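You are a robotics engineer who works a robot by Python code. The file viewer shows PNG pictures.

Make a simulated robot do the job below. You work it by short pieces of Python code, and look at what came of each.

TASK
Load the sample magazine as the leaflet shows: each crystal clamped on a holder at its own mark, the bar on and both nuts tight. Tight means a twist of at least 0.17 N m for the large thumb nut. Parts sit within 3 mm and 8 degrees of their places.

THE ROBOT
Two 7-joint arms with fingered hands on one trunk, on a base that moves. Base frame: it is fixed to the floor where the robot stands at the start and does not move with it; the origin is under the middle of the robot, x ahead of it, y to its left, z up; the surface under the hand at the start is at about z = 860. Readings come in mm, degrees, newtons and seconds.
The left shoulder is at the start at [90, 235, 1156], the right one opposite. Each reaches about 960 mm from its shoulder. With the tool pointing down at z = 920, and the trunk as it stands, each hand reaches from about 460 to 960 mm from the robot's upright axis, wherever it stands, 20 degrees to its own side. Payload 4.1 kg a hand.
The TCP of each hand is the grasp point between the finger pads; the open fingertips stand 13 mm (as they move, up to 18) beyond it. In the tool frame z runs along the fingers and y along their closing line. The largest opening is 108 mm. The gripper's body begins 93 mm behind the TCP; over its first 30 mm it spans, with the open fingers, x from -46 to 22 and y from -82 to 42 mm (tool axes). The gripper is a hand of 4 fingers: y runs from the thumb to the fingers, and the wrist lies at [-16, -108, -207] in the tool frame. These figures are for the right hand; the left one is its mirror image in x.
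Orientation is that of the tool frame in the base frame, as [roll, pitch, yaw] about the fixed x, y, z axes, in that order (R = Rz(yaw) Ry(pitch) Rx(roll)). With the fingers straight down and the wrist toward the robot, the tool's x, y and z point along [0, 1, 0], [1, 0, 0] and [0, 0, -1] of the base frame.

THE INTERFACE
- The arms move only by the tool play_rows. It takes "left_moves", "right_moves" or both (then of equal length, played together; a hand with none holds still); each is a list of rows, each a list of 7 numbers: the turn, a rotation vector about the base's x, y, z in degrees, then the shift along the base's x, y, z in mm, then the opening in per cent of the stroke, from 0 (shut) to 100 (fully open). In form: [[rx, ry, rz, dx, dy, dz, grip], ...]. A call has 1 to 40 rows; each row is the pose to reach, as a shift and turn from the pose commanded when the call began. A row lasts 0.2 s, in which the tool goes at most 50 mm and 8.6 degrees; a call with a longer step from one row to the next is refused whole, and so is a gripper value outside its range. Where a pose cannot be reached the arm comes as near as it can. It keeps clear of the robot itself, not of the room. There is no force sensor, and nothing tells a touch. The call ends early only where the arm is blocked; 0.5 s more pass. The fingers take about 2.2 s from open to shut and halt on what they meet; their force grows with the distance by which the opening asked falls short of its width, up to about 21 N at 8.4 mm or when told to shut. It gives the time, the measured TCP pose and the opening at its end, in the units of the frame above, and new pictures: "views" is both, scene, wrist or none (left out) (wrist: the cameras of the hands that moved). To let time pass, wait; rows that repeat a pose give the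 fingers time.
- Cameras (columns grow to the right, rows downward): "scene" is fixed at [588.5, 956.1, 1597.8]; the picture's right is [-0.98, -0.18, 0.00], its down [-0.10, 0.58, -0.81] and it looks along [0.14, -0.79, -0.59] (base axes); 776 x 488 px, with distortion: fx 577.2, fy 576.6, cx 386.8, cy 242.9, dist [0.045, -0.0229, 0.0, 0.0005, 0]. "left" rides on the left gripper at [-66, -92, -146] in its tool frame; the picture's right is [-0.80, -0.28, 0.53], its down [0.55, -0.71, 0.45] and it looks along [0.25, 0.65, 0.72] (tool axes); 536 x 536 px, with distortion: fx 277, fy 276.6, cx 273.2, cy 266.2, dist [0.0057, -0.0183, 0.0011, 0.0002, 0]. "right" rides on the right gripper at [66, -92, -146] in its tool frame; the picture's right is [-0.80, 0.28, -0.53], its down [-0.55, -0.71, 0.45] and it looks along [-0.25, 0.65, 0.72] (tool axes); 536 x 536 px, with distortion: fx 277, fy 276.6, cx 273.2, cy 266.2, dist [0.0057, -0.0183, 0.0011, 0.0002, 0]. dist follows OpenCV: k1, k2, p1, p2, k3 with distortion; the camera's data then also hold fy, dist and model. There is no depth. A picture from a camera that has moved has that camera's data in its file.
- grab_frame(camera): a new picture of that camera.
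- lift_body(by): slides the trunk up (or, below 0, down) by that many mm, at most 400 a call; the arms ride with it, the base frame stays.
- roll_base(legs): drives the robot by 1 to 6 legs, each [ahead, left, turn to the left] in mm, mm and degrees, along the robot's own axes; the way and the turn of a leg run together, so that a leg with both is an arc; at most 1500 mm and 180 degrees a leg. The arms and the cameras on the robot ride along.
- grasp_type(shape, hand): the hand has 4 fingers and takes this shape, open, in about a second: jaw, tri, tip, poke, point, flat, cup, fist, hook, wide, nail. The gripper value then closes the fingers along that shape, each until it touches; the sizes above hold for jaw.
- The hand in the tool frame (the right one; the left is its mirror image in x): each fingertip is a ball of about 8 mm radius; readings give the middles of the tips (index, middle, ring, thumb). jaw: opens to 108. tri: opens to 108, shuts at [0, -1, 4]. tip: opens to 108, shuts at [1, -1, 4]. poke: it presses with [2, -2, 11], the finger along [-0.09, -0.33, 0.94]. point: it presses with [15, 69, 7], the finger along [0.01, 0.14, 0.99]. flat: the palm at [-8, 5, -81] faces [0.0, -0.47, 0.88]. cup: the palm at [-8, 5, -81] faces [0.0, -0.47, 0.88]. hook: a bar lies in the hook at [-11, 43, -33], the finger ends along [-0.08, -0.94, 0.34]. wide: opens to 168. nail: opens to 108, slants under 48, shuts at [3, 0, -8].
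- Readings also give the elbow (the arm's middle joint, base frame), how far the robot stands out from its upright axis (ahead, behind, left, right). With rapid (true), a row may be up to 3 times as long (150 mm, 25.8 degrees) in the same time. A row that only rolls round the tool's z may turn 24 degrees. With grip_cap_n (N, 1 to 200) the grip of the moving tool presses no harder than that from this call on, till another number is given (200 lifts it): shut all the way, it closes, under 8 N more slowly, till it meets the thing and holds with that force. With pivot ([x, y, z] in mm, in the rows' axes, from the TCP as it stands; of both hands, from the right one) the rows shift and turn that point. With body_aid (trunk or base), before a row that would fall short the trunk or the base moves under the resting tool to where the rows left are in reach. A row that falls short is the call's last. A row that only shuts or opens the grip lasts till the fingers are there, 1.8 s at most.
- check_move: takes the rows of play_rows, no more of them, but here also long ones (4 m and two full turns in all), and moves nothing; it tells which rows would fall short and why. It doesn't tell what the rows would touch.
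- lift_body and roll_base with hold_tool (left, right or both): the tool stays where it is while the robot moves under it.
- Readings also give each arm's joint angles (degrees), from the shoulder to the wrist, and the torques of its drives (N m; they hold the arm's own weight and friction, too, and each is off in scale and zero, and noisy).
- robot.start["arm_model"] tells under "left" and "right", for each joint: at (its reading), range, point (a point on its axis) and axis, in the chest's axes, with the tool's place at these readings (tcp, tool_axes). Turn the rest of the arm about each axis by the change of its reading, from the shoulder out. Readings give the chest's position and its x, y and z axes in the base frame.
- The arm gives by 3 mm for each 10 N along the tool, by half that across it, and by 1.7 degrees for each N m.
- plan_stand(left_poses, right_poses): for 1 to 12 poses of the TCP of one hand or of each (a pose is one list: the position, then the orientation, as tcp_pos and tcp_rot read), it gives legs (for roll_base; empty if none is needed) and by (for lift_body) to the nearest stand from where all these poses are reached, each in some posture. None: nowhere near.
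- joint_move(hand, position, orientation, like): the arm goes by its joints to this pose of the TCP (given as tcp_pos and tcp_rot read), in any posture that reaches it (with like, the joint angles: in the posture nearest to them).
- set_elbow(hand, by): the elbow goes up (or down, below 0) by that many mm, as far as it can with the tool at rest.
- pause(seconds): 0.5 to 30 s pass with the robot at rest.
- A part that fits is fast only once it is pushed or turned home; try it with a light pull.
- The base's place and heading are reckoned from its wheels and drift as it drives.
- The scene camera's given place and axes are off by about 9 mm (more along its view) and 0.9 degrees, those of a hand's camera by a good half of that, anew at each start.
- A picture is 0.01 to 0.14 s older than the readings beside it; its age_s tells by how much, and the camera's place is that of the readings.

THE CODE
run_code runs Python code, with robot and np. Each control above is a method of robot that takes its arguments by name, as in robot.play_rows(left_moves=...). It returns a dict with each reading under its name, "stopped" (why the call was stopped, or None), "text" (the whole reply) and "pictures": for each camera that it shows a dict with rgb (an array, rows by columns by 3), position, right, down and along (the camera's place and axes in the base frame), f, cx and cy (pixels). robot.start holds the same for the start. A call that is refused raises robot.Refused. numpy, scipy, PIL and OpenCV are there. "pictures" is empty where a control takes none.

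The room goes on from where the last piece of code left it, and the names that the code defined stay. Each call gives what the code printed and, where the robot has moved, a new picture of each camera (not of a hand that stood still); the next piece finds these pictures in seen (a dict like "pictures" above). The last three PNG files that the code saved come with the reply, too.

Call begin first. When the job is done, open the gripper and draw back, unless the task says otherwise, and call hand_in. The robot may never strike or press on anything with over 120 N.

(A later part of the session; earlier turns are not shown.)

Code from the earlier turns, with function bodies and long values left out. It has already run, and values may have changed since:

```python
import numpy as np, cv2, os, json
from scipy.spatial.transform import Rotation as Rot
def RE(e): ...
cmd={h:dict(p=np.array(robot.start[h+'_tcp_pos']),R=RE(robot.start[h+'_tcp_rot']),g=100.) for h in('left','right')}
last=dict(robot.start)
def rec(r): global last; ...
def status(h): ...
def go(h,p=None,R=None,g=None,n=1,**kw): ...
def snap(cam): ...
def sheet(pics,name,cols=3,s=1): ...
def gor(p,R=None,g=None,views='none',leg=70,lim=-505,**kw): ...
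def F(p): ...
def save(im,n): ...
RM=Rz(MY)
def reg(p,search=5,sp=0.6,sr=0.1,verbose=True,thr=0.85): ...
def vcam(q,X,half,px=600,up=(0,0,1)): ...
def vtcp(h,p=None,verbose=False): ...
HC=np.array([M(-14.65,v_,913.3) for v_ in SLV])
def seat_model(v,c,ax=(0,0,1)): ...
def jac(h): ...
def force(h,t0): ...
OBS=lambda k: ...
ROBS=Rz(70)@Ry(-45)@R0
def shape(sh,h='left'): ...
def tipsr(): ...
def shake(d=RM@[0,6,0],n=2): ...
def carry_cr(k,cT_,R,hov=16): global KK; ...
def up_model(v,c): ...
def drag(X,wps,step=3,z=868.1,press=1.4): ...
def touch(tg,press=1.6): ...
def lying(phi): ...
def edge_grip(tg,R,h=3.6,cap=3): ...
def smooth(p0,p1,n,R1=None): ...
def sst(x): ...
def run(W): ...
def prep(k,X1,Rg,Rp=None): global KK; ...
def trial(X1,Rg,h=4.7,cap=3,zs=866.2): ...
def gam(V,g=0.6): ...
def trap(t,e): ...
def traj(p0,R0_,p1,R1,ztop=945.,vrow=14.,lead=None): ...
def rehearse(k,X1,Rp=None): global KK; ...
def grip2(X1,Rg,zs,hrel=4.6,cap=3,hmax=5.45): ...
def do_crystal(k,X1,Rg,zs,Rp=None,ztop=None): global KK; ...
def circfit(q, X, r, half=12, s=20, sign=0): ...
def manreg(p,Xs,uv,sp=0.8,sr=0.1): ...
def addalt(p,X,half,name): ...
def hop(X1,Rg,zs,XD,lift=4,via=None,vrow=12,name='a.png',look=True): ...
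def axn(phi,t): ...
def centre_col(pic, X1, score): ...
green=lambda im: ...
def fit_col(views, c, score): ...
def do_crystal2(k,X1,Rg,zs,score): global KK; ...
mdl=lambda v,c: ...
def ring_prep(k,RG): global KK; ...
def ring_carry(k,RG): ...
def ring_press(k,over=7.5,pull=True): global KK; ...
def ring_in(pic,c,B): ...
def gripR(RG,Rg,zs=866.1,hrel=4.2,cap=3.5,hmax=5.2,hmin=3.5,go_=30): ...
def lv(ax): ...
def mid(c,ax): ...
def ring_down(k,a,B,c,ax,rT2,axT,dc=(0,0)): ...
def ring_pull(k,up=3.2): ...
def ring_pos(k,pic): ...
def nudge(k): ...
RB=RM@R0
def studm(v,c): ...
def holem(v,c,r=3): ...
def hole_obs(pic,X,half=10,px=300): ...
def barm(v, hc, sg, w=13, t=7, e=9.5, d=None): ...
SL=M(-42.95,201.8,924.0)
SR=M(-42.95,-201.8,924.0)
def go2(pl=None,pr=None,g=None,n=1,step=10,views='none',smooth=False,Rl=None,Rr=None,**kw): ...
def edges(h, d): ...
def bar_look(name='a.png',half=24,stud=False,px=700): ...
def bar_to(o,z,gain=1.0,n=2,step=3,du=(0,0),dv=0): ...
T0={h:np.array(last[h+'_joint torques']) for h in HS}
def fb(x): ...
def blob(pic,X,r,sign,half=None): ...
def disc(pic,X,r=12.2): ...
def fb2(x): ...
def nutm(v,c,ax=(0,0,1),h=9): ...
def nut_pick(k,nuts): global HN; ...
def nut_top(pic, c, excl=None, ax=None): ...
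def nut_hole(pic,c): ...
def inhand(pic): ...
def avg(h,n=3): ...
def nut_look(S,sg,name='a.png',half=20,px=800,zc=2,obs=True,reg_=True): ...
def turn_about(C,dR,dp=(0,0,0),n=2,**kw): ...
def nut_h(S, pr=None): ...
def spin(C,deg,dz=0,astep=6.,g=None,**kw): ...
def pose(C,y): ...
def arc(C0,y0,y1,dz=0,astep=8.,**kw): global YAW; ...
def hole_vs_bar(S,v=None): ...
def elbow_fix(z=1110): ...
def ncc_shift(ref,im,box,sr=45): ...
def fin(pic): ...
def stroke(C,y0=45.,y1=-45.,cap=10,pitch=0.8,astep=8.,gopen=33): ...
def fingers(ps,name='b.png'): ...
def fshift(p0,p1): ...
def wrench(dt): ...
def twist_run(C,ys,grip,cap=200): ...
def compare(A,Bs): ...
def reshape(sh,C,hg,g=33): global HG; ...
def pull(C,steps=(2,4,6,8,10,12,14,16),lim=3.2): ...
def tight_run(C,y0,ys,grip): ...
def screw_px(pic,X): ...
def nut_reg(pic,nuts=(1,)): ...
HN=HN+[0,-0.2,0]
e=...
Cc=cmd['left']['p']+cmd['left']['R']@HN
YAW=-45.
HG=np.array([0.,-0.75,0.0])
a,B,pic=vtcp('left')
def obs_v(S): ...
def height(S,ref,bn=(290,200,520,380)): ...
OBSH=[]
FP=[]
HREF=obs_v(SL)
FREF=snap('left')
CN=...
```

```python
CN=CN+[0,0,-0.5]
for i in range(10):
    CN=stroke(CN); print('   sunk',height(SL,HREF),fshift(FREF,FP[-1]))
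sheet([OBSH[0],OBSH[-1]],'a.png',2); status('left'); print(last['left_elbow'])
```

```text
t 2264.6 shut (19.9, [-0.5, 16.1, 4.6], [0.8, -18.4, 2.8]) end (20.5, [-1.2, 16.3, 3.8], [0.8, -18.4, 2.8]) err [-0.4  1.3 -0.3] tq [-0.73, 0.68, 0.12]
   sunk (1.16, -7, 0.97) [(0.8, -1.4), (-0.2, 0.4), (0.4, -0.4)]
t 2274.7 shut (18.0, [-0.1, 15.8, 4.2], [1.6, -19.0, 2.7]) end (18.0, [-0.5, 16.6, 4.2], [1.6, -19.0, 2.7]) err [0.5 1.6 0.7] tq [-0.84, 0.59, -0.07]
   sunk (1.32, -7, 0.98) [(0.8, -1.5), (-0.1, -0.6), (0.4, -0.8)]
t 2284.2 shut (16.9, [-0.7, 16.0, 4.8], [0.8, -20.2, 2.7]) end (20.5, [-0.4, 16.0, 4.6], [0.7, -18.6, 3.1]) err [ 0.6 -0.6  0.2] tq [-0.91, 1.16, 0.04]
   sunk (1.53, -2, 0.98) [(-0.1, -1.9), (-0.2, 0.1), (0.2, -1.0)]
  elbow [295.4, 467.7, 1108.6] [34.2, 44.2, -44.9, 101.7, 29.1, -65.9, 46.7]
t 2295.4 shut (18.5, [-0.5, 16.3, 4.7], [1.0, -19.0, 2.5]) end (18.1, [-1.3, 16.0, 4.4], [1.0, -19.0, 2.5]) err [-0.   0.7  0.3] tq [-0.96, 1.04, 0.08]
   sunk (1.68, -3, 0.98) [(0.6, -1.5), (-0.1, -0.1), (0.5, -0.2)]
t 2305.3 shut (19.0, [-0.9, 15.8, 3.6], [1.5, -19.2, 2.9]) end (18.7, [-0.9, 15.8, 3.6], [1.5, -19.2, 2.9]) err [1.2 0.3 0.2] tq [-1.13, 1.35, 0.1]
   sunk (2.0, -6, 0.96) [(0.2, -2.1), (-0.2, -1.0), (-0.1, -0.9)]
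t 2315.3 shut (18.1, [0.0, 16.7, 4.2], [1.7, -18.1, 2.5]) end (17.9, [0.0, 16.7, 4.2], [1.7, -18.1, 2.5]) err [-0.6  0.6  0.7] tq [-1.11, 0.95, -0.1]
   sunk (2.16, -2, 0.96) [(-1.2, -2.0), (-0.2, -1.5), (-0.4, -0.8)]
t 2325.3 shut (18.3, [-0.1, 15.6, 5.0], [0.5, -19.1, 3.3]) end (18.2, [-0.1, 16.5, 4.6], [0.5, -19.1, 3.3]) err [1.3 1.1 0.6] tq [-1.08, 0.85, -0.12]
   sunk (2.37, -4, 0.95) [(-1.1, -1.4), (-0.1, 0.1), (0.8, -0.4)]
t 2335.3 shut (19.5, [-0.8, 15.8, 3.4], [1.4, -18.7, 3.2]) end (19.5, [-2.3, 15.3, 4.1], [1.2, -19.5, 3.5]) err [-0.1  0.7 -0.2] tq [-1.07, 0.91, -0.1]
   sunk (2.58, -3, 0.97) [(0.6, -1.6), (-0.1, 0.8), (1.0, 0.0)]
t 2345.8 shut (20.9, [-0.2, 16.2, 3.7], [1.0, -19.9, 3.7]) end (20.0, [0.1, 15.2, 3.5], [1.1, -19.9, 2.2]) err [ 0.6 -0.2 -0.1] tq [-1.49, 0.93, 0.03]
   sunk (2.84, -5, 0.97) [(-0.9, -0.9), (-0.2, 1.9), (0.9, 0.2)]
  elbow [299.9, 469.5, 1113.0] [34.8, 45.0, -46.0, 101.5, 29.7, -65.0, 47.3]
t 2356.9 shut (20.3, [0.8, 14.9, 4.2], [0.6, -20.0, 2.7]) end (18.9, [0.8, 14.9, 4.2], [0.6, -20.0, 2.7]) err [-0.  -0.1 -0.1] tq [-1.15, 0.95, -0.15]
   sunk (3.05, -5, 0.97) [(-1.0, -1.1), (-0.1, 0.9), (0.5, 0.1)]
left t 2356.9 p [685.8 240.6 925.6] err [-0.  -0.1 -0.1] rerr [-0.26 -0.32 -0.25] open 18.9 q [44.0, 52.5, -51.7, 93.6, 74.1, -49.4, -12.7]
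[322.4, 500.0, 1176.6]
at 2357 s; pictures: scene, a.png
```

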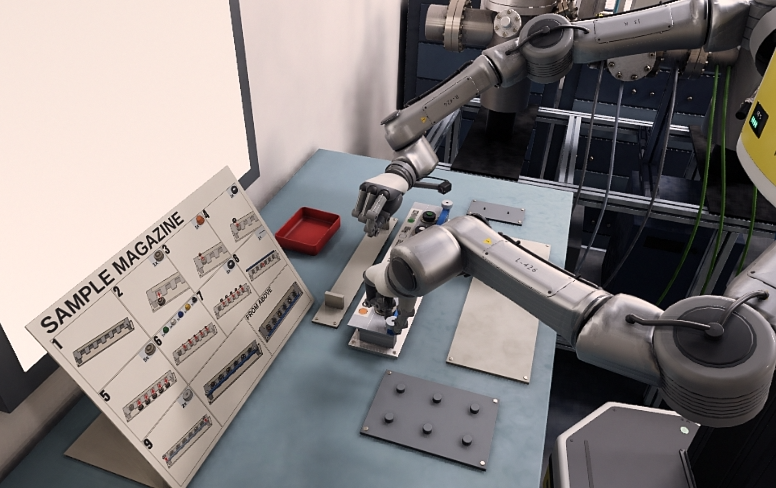

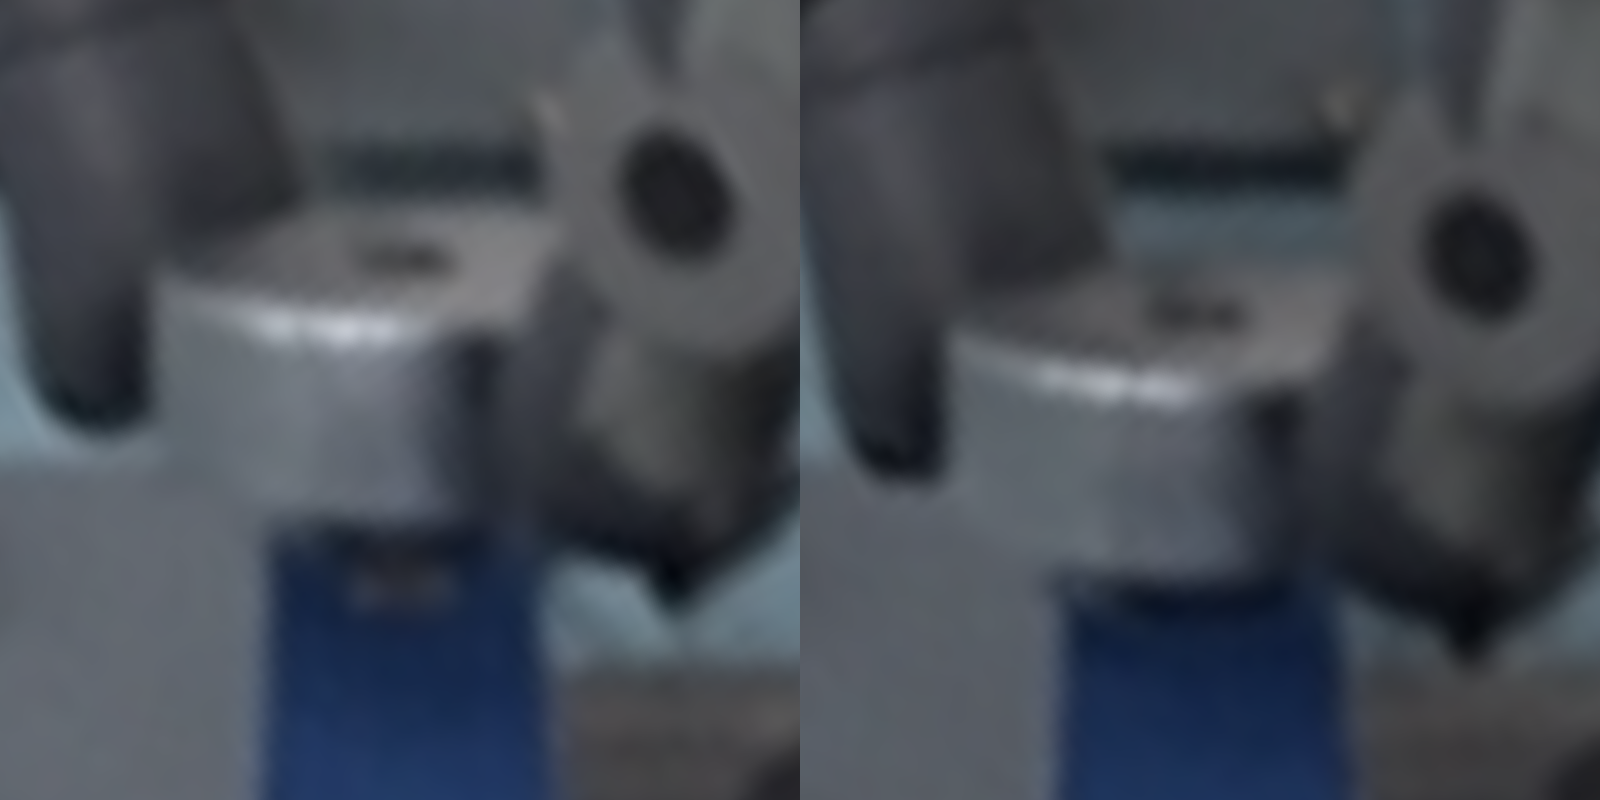

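```python
for i in range(4):
    CN=stroke(CN,pitch=0.8 if i<2 else 0); print('   sunk',height(SL,HREF),fshift(FREF,FP[-1]))
sheet([OBSH[0],OBSH[-1]],'a.png',2); status('left'); print(CN-SL)
```

```text
t 2366.5 shut (18.6, [-0.8, 15.8, 4.0], [0.3, -19.4, 2.9]) end (18.0, [-1.9, 14.7, 4.7], [0.6, -19.6, 3.8]) err [ 1.4 -0.8 -0.9] tq [-1.19, 1.18, -0.08]
   sunk (3.26, -3, 0.97) [(-0.1, -1.8), (-0.1, 0.5), (0.2, 0.0)]
t 2376.7 shut (18.4, [0.1, 14.5, 4.3], [1.0, -20.0, 2.8]) end (19.8, [-0.6, 16.1, 4.5], [1.1, -19.3, 2.4]) err [ 1.5  1.2 -0.4] tq [-1.13, 0.9, -0.16]
   sunk (3.42, -2, 0.97) [(-1.4, -1.9), (-0.1, 0.4), (0.0, -0.1)]
t 2386.6 shut (18.8, [-0.1, 15.0, 4.6], [0.9, -19.7, 3.1]) end (20.1, [0.3, 15.8, 4.6], [0.9, -19.7, 3.1]) err [2.1 0.2 0.2] tq [-0.51, 0.84, 0.1]
   sunk (3.42, -4, 0.96) [(-1.9, -2.4), (-0.1, 1.2), (1.4, -0.9)]
t 2396.3 shut (22.5, [-0.9, 16.3, 5.1], [1.3, -19.6, 2.5]) end (21.5, [-0.9, 16.3, 5.1], [1.3, -19.6, 2.5]) err [ 1.8  1.5 -0.7] tq [-0.63, 0.88, 0.08]
   sunk (3.47, 1, 0.95) [(-1.1, -2.9), (-0.1, 1.2), (2.1, -1.5)]
left t 2396.3 p [687.6 242.2 924.6] err [ 1.8  1.5 -0.7] rerr [-0.12  0.16 -0.05] open 21.5 q [49.4, 55.7, -61.1, 93.7, 77.7, -43.4, -10.5]
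[-0.19 -0.78  1.3 ]
at 2396 s; pictures: scene, left, a.png
```

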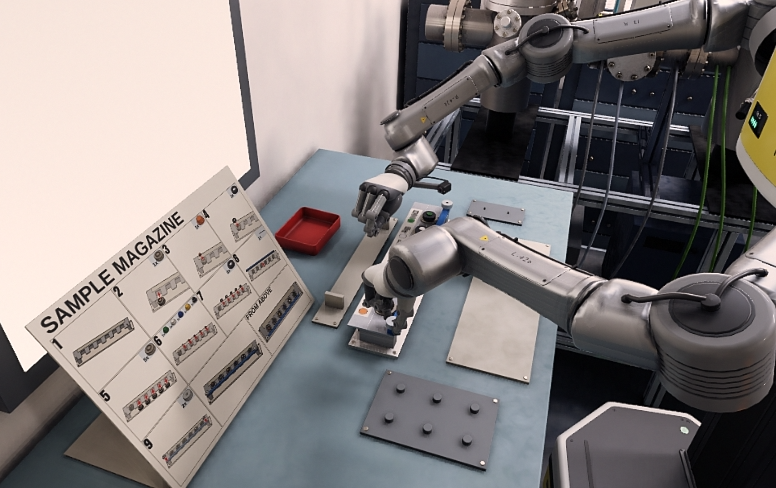

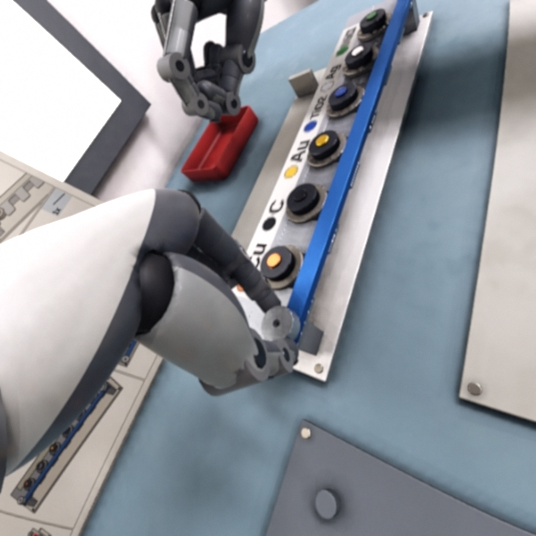

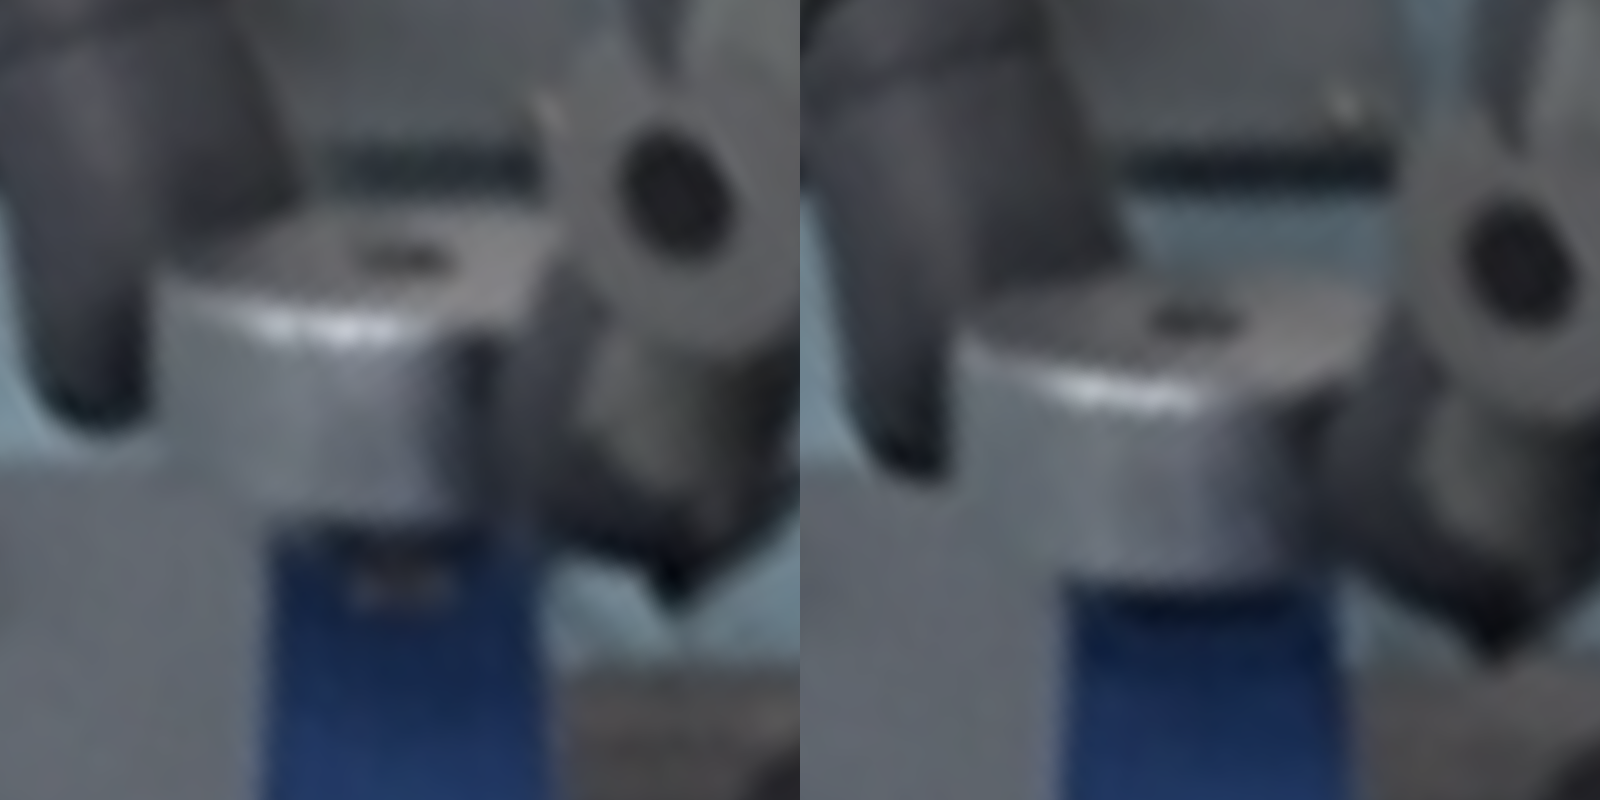

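```python
go('left',g=33,n=2,quiet=True); arc(CN,YAW,10); elbow_fix()
CT=CN+[0,0,-0.5]
reshape('tri',CT,(0.3,0.8,0))
a,B,pic=vtcp('left'); e=a+B@HG-(SL+[0,0,0.8]); print('offset',RM.T@e); CT=CT-0.7*e
def tight_run(C,y0,ys,grip):
    go('left',g=33,n=2,quiet=True)
    if last['left_elbow'][2]>1160: arc(C,YAW,10); rec(robot.set_elbow(hand='left',by=float(1115-last['left_elbow'][2])))
    arc(C,YAW,y0)
    if grip: go('left',g=0,quiet=True,grip_cap_n=200); rec(robot.pause(seconds=0.5))
    out=[]
    for y in ys:
        arc(C,YAW,y,astep=8); a,B,pic=vtcp('left')
        er=Rot.from_matrix(RE(last['left_tcp_rot'])@cmd['left']['R'].T).as_rotvec(degrees=True); ev=Rot.from_matrix(B@cmd['left']['R'].T).as_rotvec(degrees=True)
        out.append(dict(y=y,tq=np.array(last['left_joint torques']),J=jac('left'),er=er,ev=ev,ep=RM.T@(a+B@HG-SL),q=last['left_joint angles'],tips=(last['left_opening'],),pic=pic))
    return out
RUNS=[]
for grip in (False,True,True,False,True,True,False):
    RUNS.append((grip,tight_run(CT,35,[10,-15],grip)))
    print('grip' if grip else 'open',[(o_['y'],round(float(o_['er'][2]),2),round(float(o_['ev'][2]),2),np.round(o_['ep'],1).tolist(),o_['tips'][0]) for o_ in RUNS[-1][1]])
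go('left',g=33,n=2,quiet=True)
fingers([A[-1]['pic'] for g_,A in RUNS])
```

```text
[[-9.9, 25.6, 4.2], [9.0, 26.4, 3.5], [26.6, -8.6, -60.3], [2.1, -25.2, 3.0]]
offset [1.43 0.41 0.8 ]
open [(10, 0.05, 0.04, [0.7, 0.4, 0.3], 36.0), (-15, -0.05, 0.02, [0.7, 0.4, 1.0], 36.0)]
grip [(10, 0.45, 0.38, [0.5, -2.0, 0.3], 17.5), (-15, 0.25, 0.2, [0.5, 0.0, 0.4], 17.5)]
grip [(10, 0.55, 0.42, [0.1, 0.6, 0.7], 16.1), (-15, 0.25, 0.21, [0.5, 1.1, 0.7], 16.1)]
open [(10, 0.15, 0.03, [0.5, 0.6, 1.3], 36.4), (-15, -0.15, -0.22, [1.3, -0.2, 0.7], 36.4)]
grip [(10, 0.45, 0.36, [0.5, -0.1, 0.4], 15.9), (-15, 0.45, 0.46, [1.0, 1.2, 0.2], 15.9)]
grip [(10, 0.35, 0.3, [-0.2, -0.3, 0.2], 14.0), (-15, 0.85, 0.75, [0.4, 2.9, 0.1], 13.2)]
open [(10, -0.25, -0.27, [0.3, 0.2, 0.8], 36.3), (-15, -0.05, -0.08, [1.3, 0.3, 1.3], 36.3)]
at 2462 s; pictures: scene, left, b.png
```

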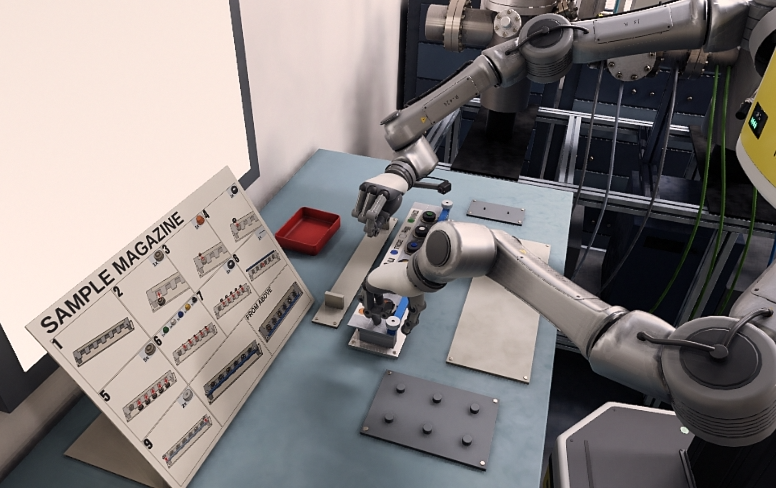

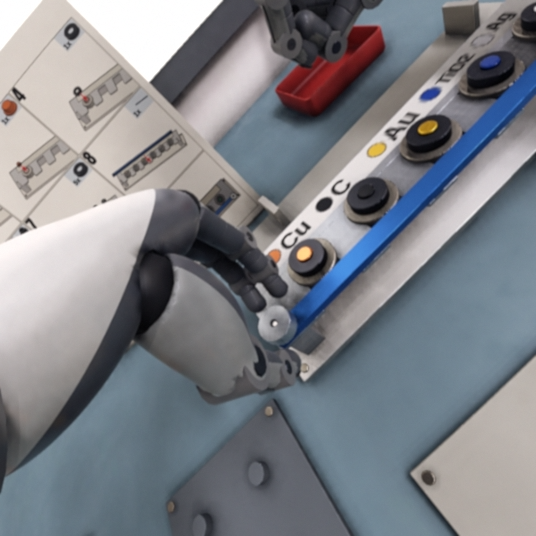

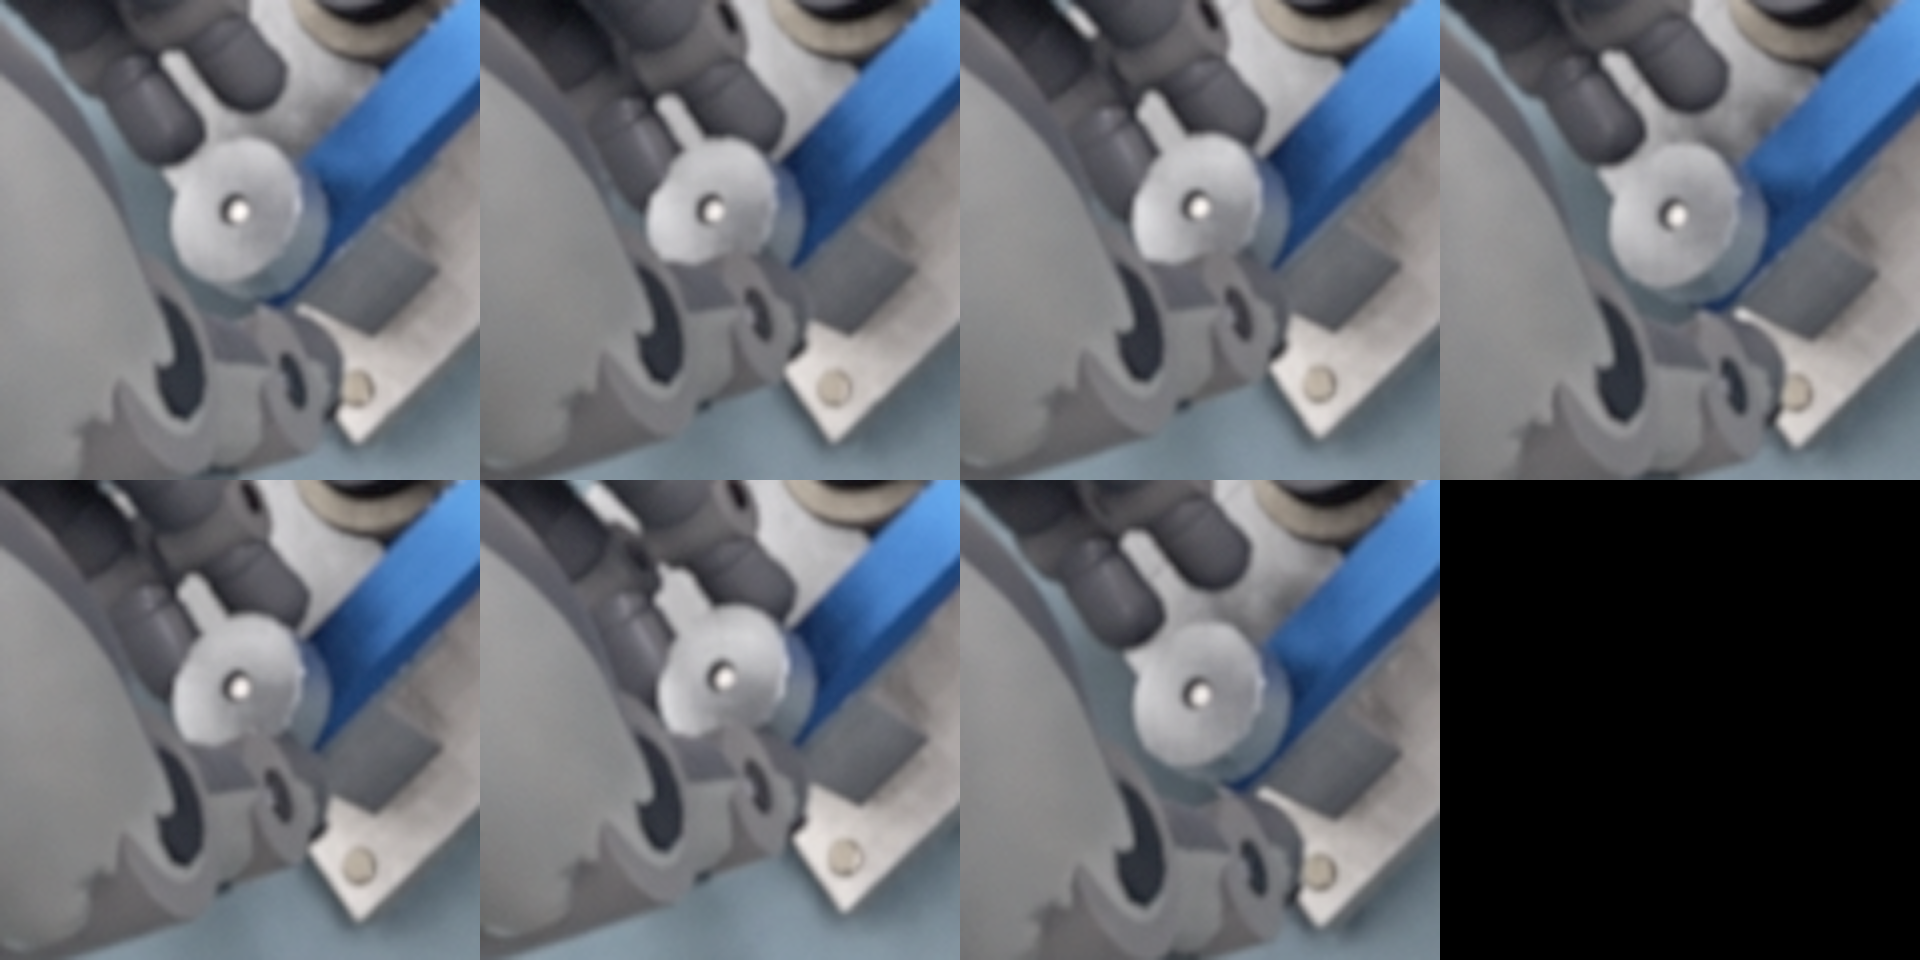

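```python
arc(CT,YAW,0); go('left',cmd['left']['p']+[0,0,42],step=10,quiet=True)
gor(OBS(5)+[20,0,15],ROBS,step=25,leg=120); gor(OBS(5)+[10,-60,-20],ROBS,step=20)
CR=SR+[0.22,-0.37,0.8]
p,R=pose(CR,0); run(traj(cmd['left']['p'],cmd['left']['R'],p+[0,0,16],R,968,25)); elbow_fix()
a,B,pic=vtcp('left'); print(RM.T@(a+B@HG-SR))
go('left',p,R,step=5,quiet=True); a,B,pic=vtcp('left'); print(RM.T@(a+B@HG-SR))
SL_=SL; SL=SR
RUNS=[]
try:
    for grip in (False,True,True,False):
        RUNS.append((grip,tight_run(CR,15,[-10,-35],grip)))
        print('grip' if grip else 'open',[(o_['y'],round(float(o_['er'][2]),2),round(float(o_['ev'][2]),2),np.round(o_['ep'],1).tolist(),o_['tips'][0]) for o_ in RUNS[-1][1]])
finally: SL=SL_
go('left',g=33,n=2,quiet=True); arc(CR,YAW,0); go('left',cmd['left']['p']+[0,0,42],step=10,quiet=True)
v=vcam(F(snap('right')),SR+[0,0,-8],24,800); gam([v],0.7); sheet([v],'a.png',1)
```

```text
right t 2468.5 p [ 723.4 -237.8  991.3] err [ 0.65 -1.05  1.3 ] rerr [0.03 0.09 0.1 ] open 0.1 q [73.4, 50.0, -112.0, 46.6, -142.1, -67.4, -124.1]
  elbow [413.9, -442.3, 1288.7] [760.0, 289.0, 570.0, 531.0]
right t 2470.9 p [ 710.9 -296.5  953.1] err [-1.85  0.25 -1.9 ] rerr [0.16 0.15 0.1 ] open 0.1 q [66.4, 47.3, -109.9, 32.3, -144.4, -78.0, -121.8]
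  elbow [402.2, -438.7, 1242.8] [753.0, 289.0, 570.0, 566.0]
[ 2.09 -1.01 16.94]
[2.75 0.94 0.82]
open [(-10, -0.15, -0.23, [2.5, 1.4, 0.3], 36.3), (-35, 0.05, -0.13, [2.3, 1.2, 1.9], 36.3)]
grip [(-10, 0.15, 0.21, [2.5, 3.2, 0.6], 15.2), (-35, 0.45, 0.27, [4.1, 4.3, 0.2], 14.2)]
grip [(-10, 0.35, 0.35, [2.0, 2.3, 0.6], 13.9), (-35, 0.25, 0.26, [4.7, 4.5, 0.1], 13.4)]
open [(-10, -0.15, -0.03, [2.8, 2.2, 0.6], 34.7), (-35, -0.15, -0.35, [2.3, 1.1, 1.7], 34.7)]
at 2509 s; pictures: scene, right, left, a.png
```

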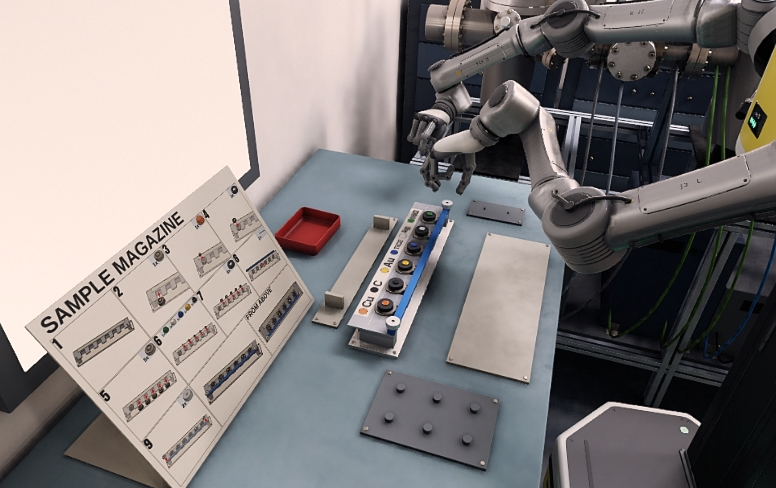

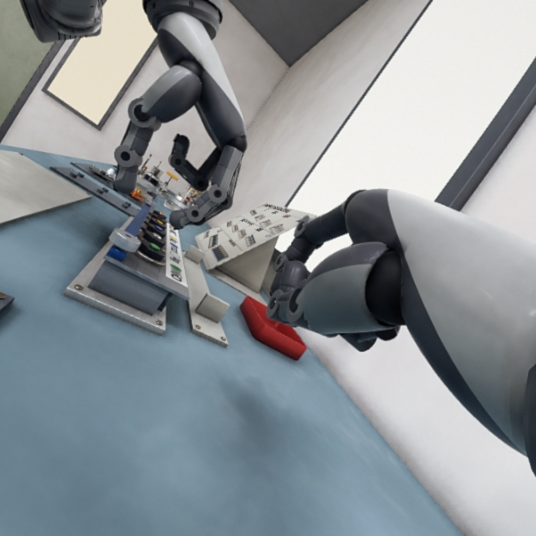

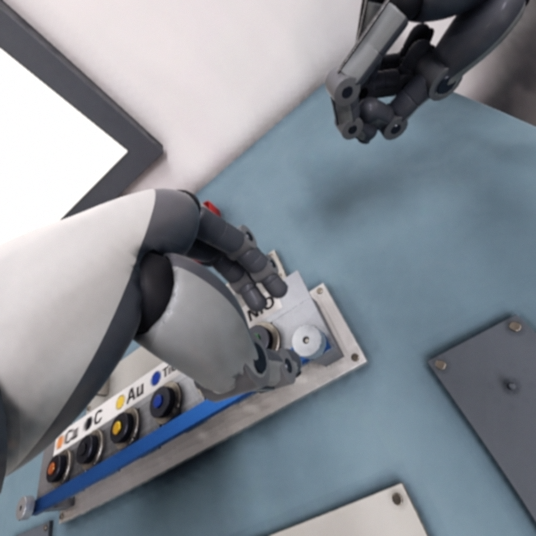

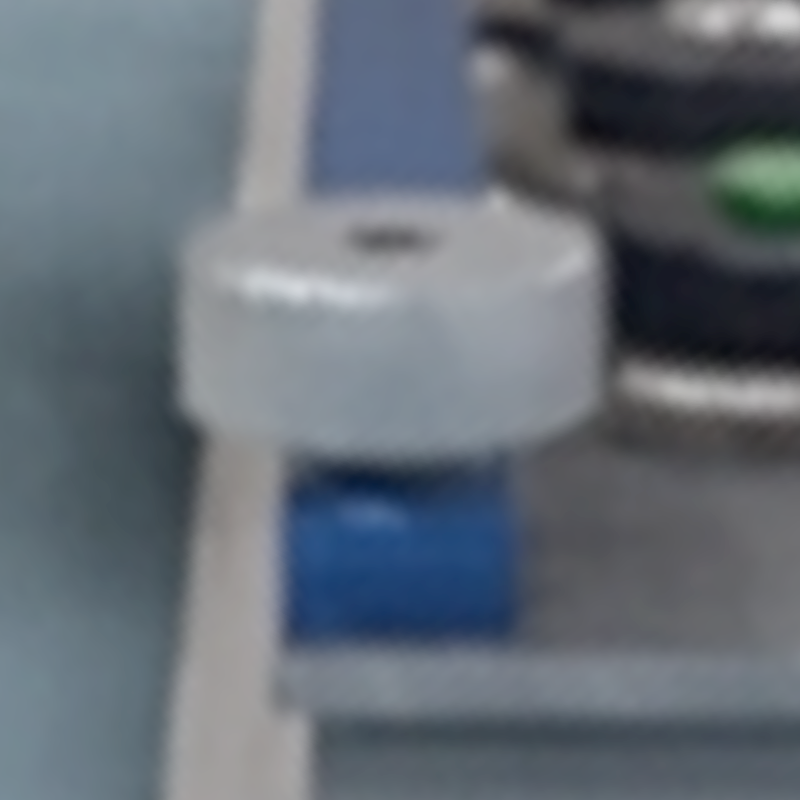

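```python
shape('tip'); go('left',g=30,n=2,quiet=True)
vs=[]
for k in (5,4,3,2,1,0):
    KK=k
    run(traj(cmd['left']['p'],cmd['left']['R'],HC[k]+RM@[0,34,36],RB,max(950,cmd['left']['p'][2]),25))
    a,B,pic=vtcp('left'); print(k,ring_pos(k,pic))
    vs.append(seat_model(vcam(F(pic),HC[k]+RM@[8,0,-2],46,600),None))
sheet(vs[::-1],'a.png',3)
```

```text
5 (array([-0.03,  0.28,  3.9 ]), (np.float64(0.2), 92, 0.15))
4 (array([-0.25,  0.02,  3.9 ]), (np.float64(0.19), 92, 0.14))
3 (array([-0.22,  0.08,  3.9 ]), (np.float64(0.23), 92, 0.13))
2 (array([-0.14,  0.63,  3.9 ]), (np.float64(0.21), 92, 0.1))
1 (array([ 0.  , -0.55,  3.9 ]), (np.float64(0.18), 92, 0.13))
0 (array([-0.14,  0.02,  3.9 ]), (np.float64(0.2), 92, 0.12))
at 2523 s; pictures: scene, left, a.png
```

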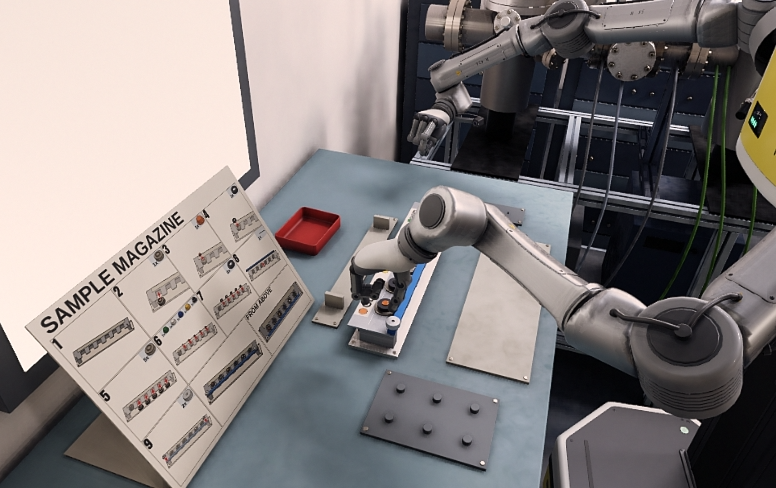

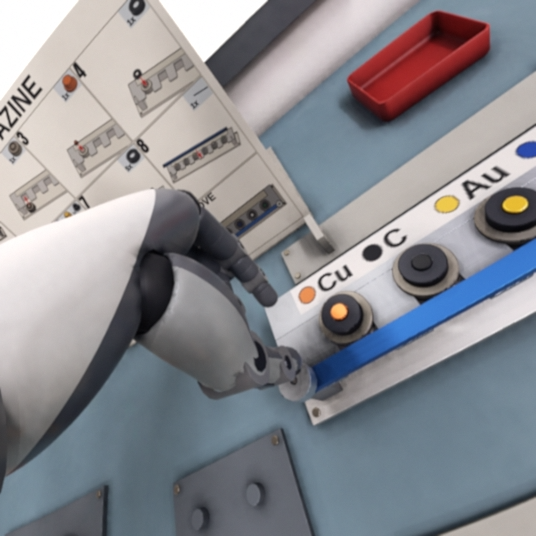

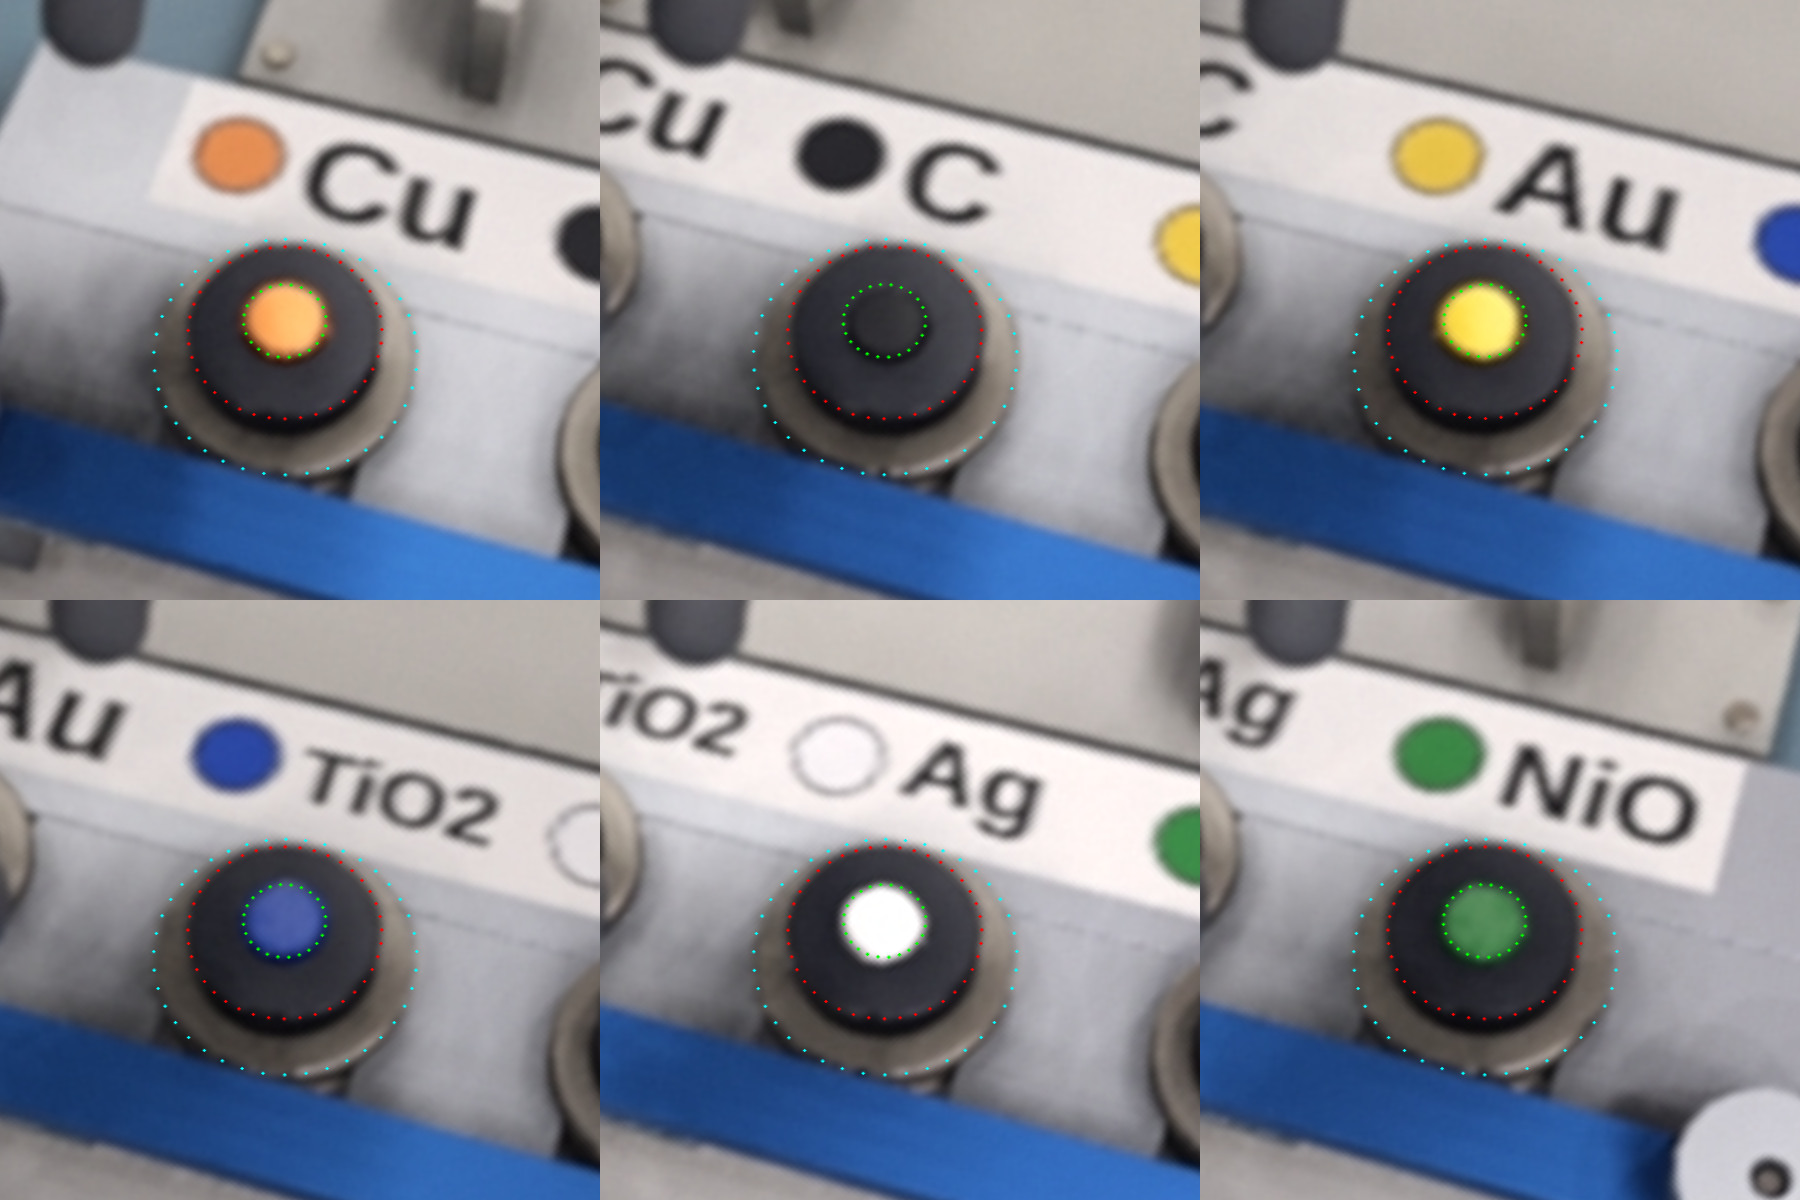

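```python
go('left',cmd['left']['p']+[0,0,70],step=20,quiet=True); go('left',np.array([560,300,1080.]),RB,step=30,quiet=True)
shape('jaw'); go('left',g=100,n=2,quiet=True)
gor(np.array([715,-245,1070.]),ROBS,step=25)
shape('jaw','right'); go('right',g=100,n=2,quiet=True)
rec(robot.pause(seconds=2))
s1=snap('scene'); s0=robot.start['pictures']['scene']
status('left'); status('right'); print(last['stands out'])
save(np.vstack([cv2.resize(s['rgb'],None,fx=1.7,fy=1.7,interpolation=cv2.INTER_CUBIC) for s in (s0,s1)]),'a.png')
```

```text
right t 2530.2 p [ 715.7 -243.6 1070.5] err [0.7 1.4 0.5] rerr [ 0.03  0.09 -0.  ] open 0.1 q [82.7, 58.2, -115.5, 59.1, -141.4, -63.5, -122.1]
  elbow [393.6, -468.5, 1358.7] [752.0, 289.0, 660.0, 550.0]
left t 2533.6 p [ 563.   302.1 1080.7] err [3.  2.1 0.7] rerr [-0.   -0.   -0.05] open 105.7 q [32.9, 74.0, -39.7, 134.9, 45.2, -71.8, 59.6]
right t 2533.6 p [ 716.  -243.5 1070.4] err [1.  1.5 0.4] rerr [ 0.  -0.  -0.1] open 105.2 q [82.7, 58.2, -115.5, 59.0, -141.4, -63.5, -122.1]
[766.0, 289.0, 660.0, 550.0]
at 2534 s; pictures: scene, right, left, a.png
```

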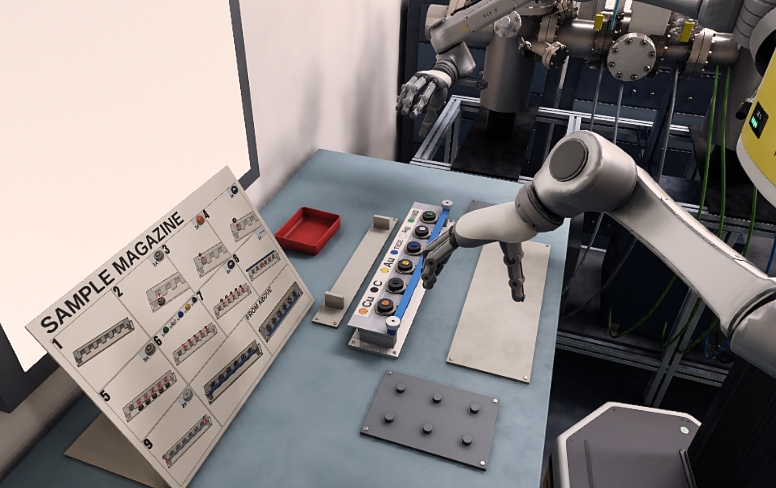

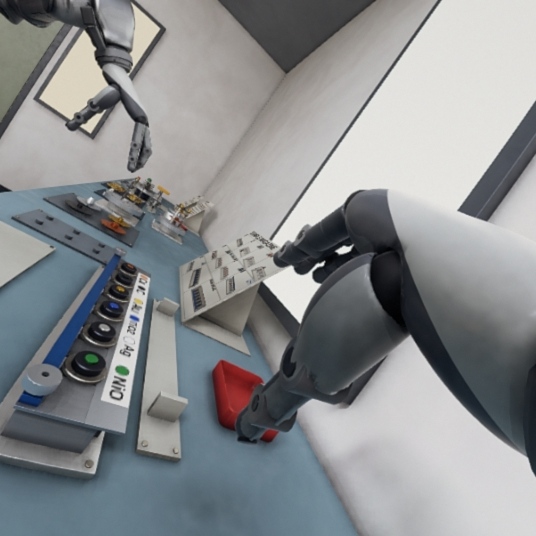

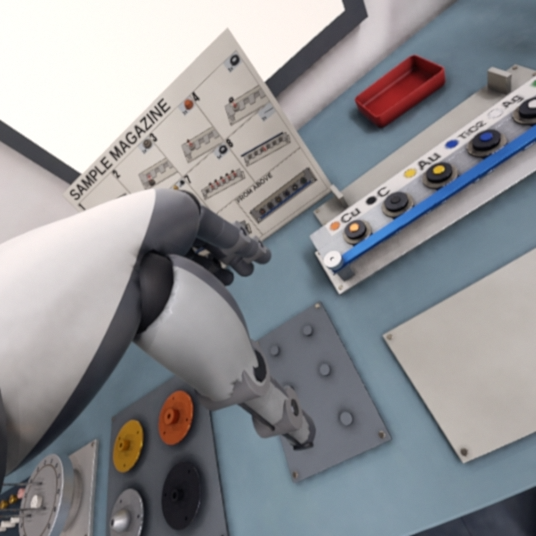

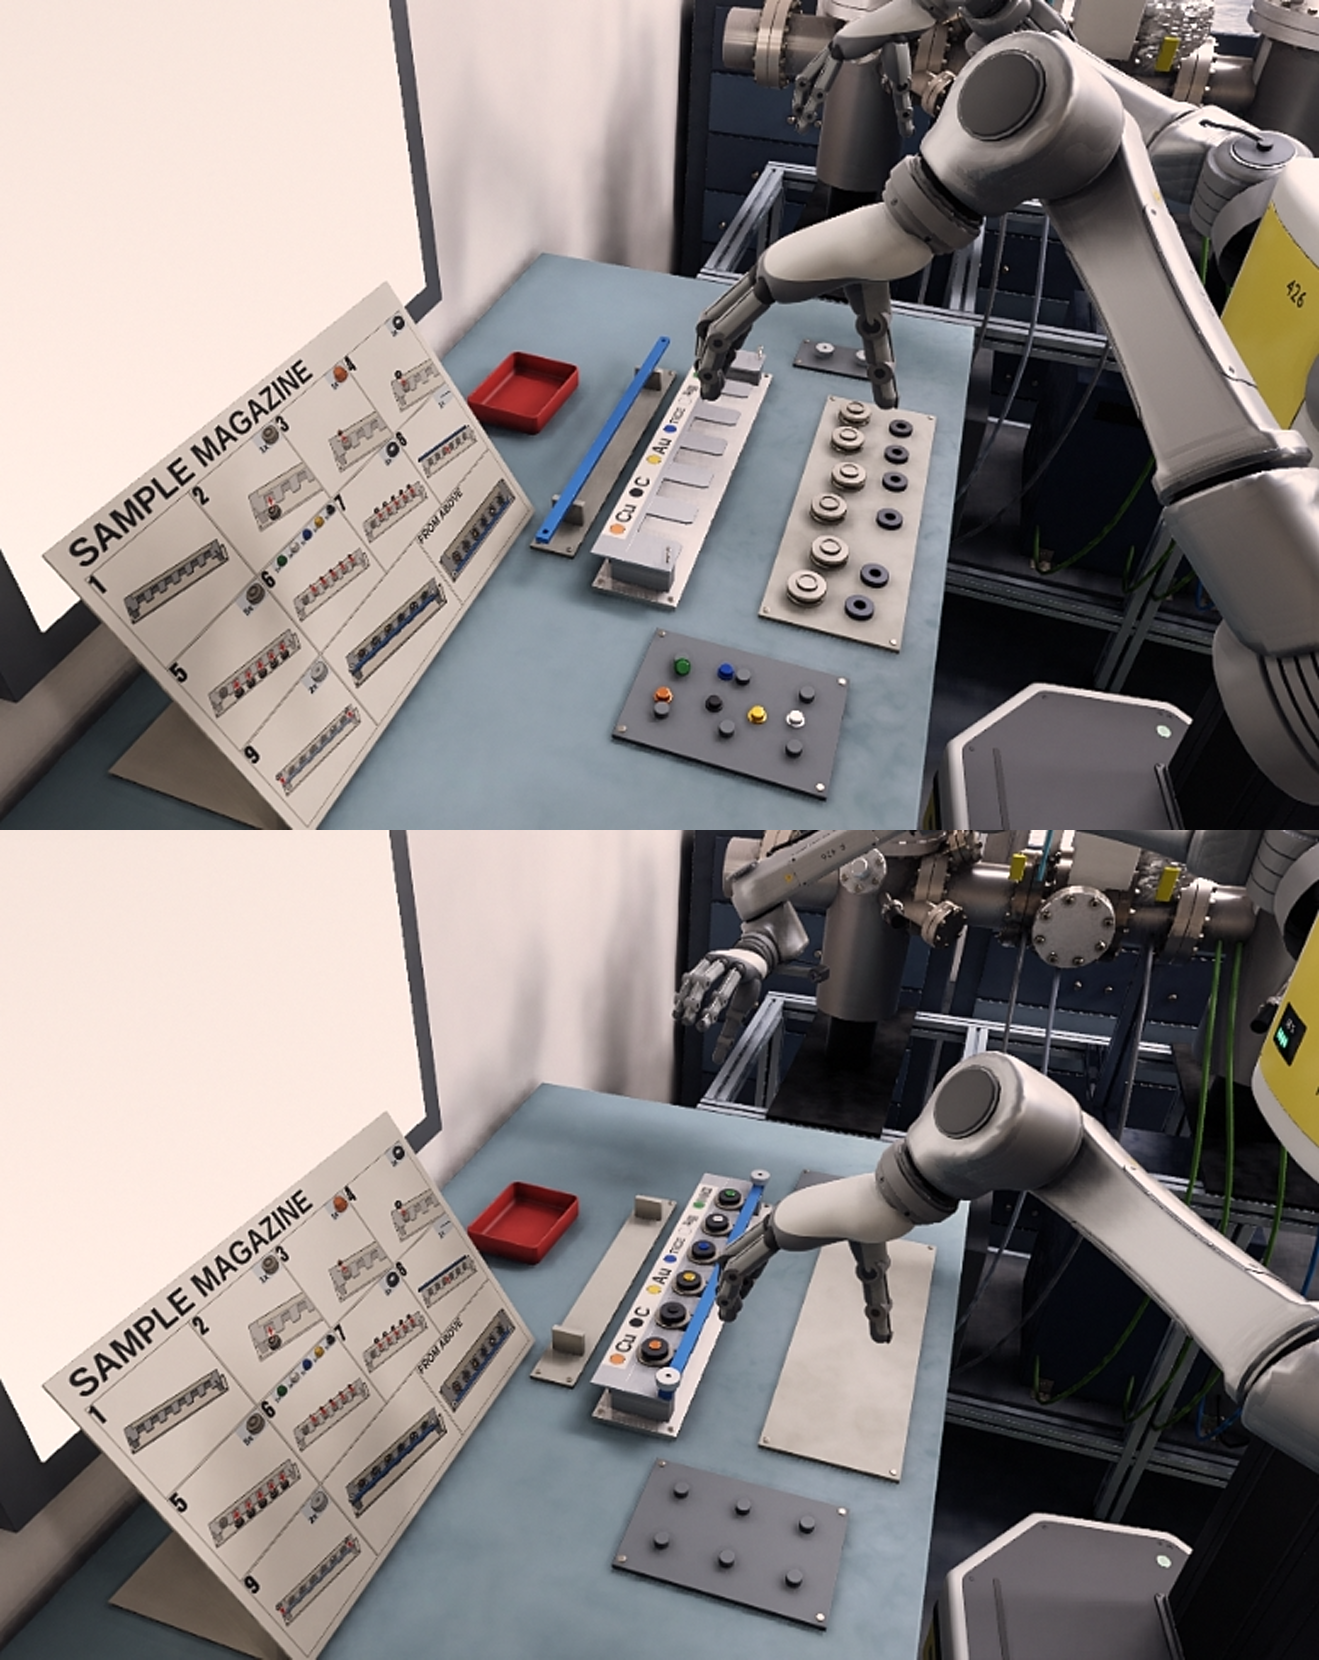

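Request:
hand_in()

```text
Handed in.
```

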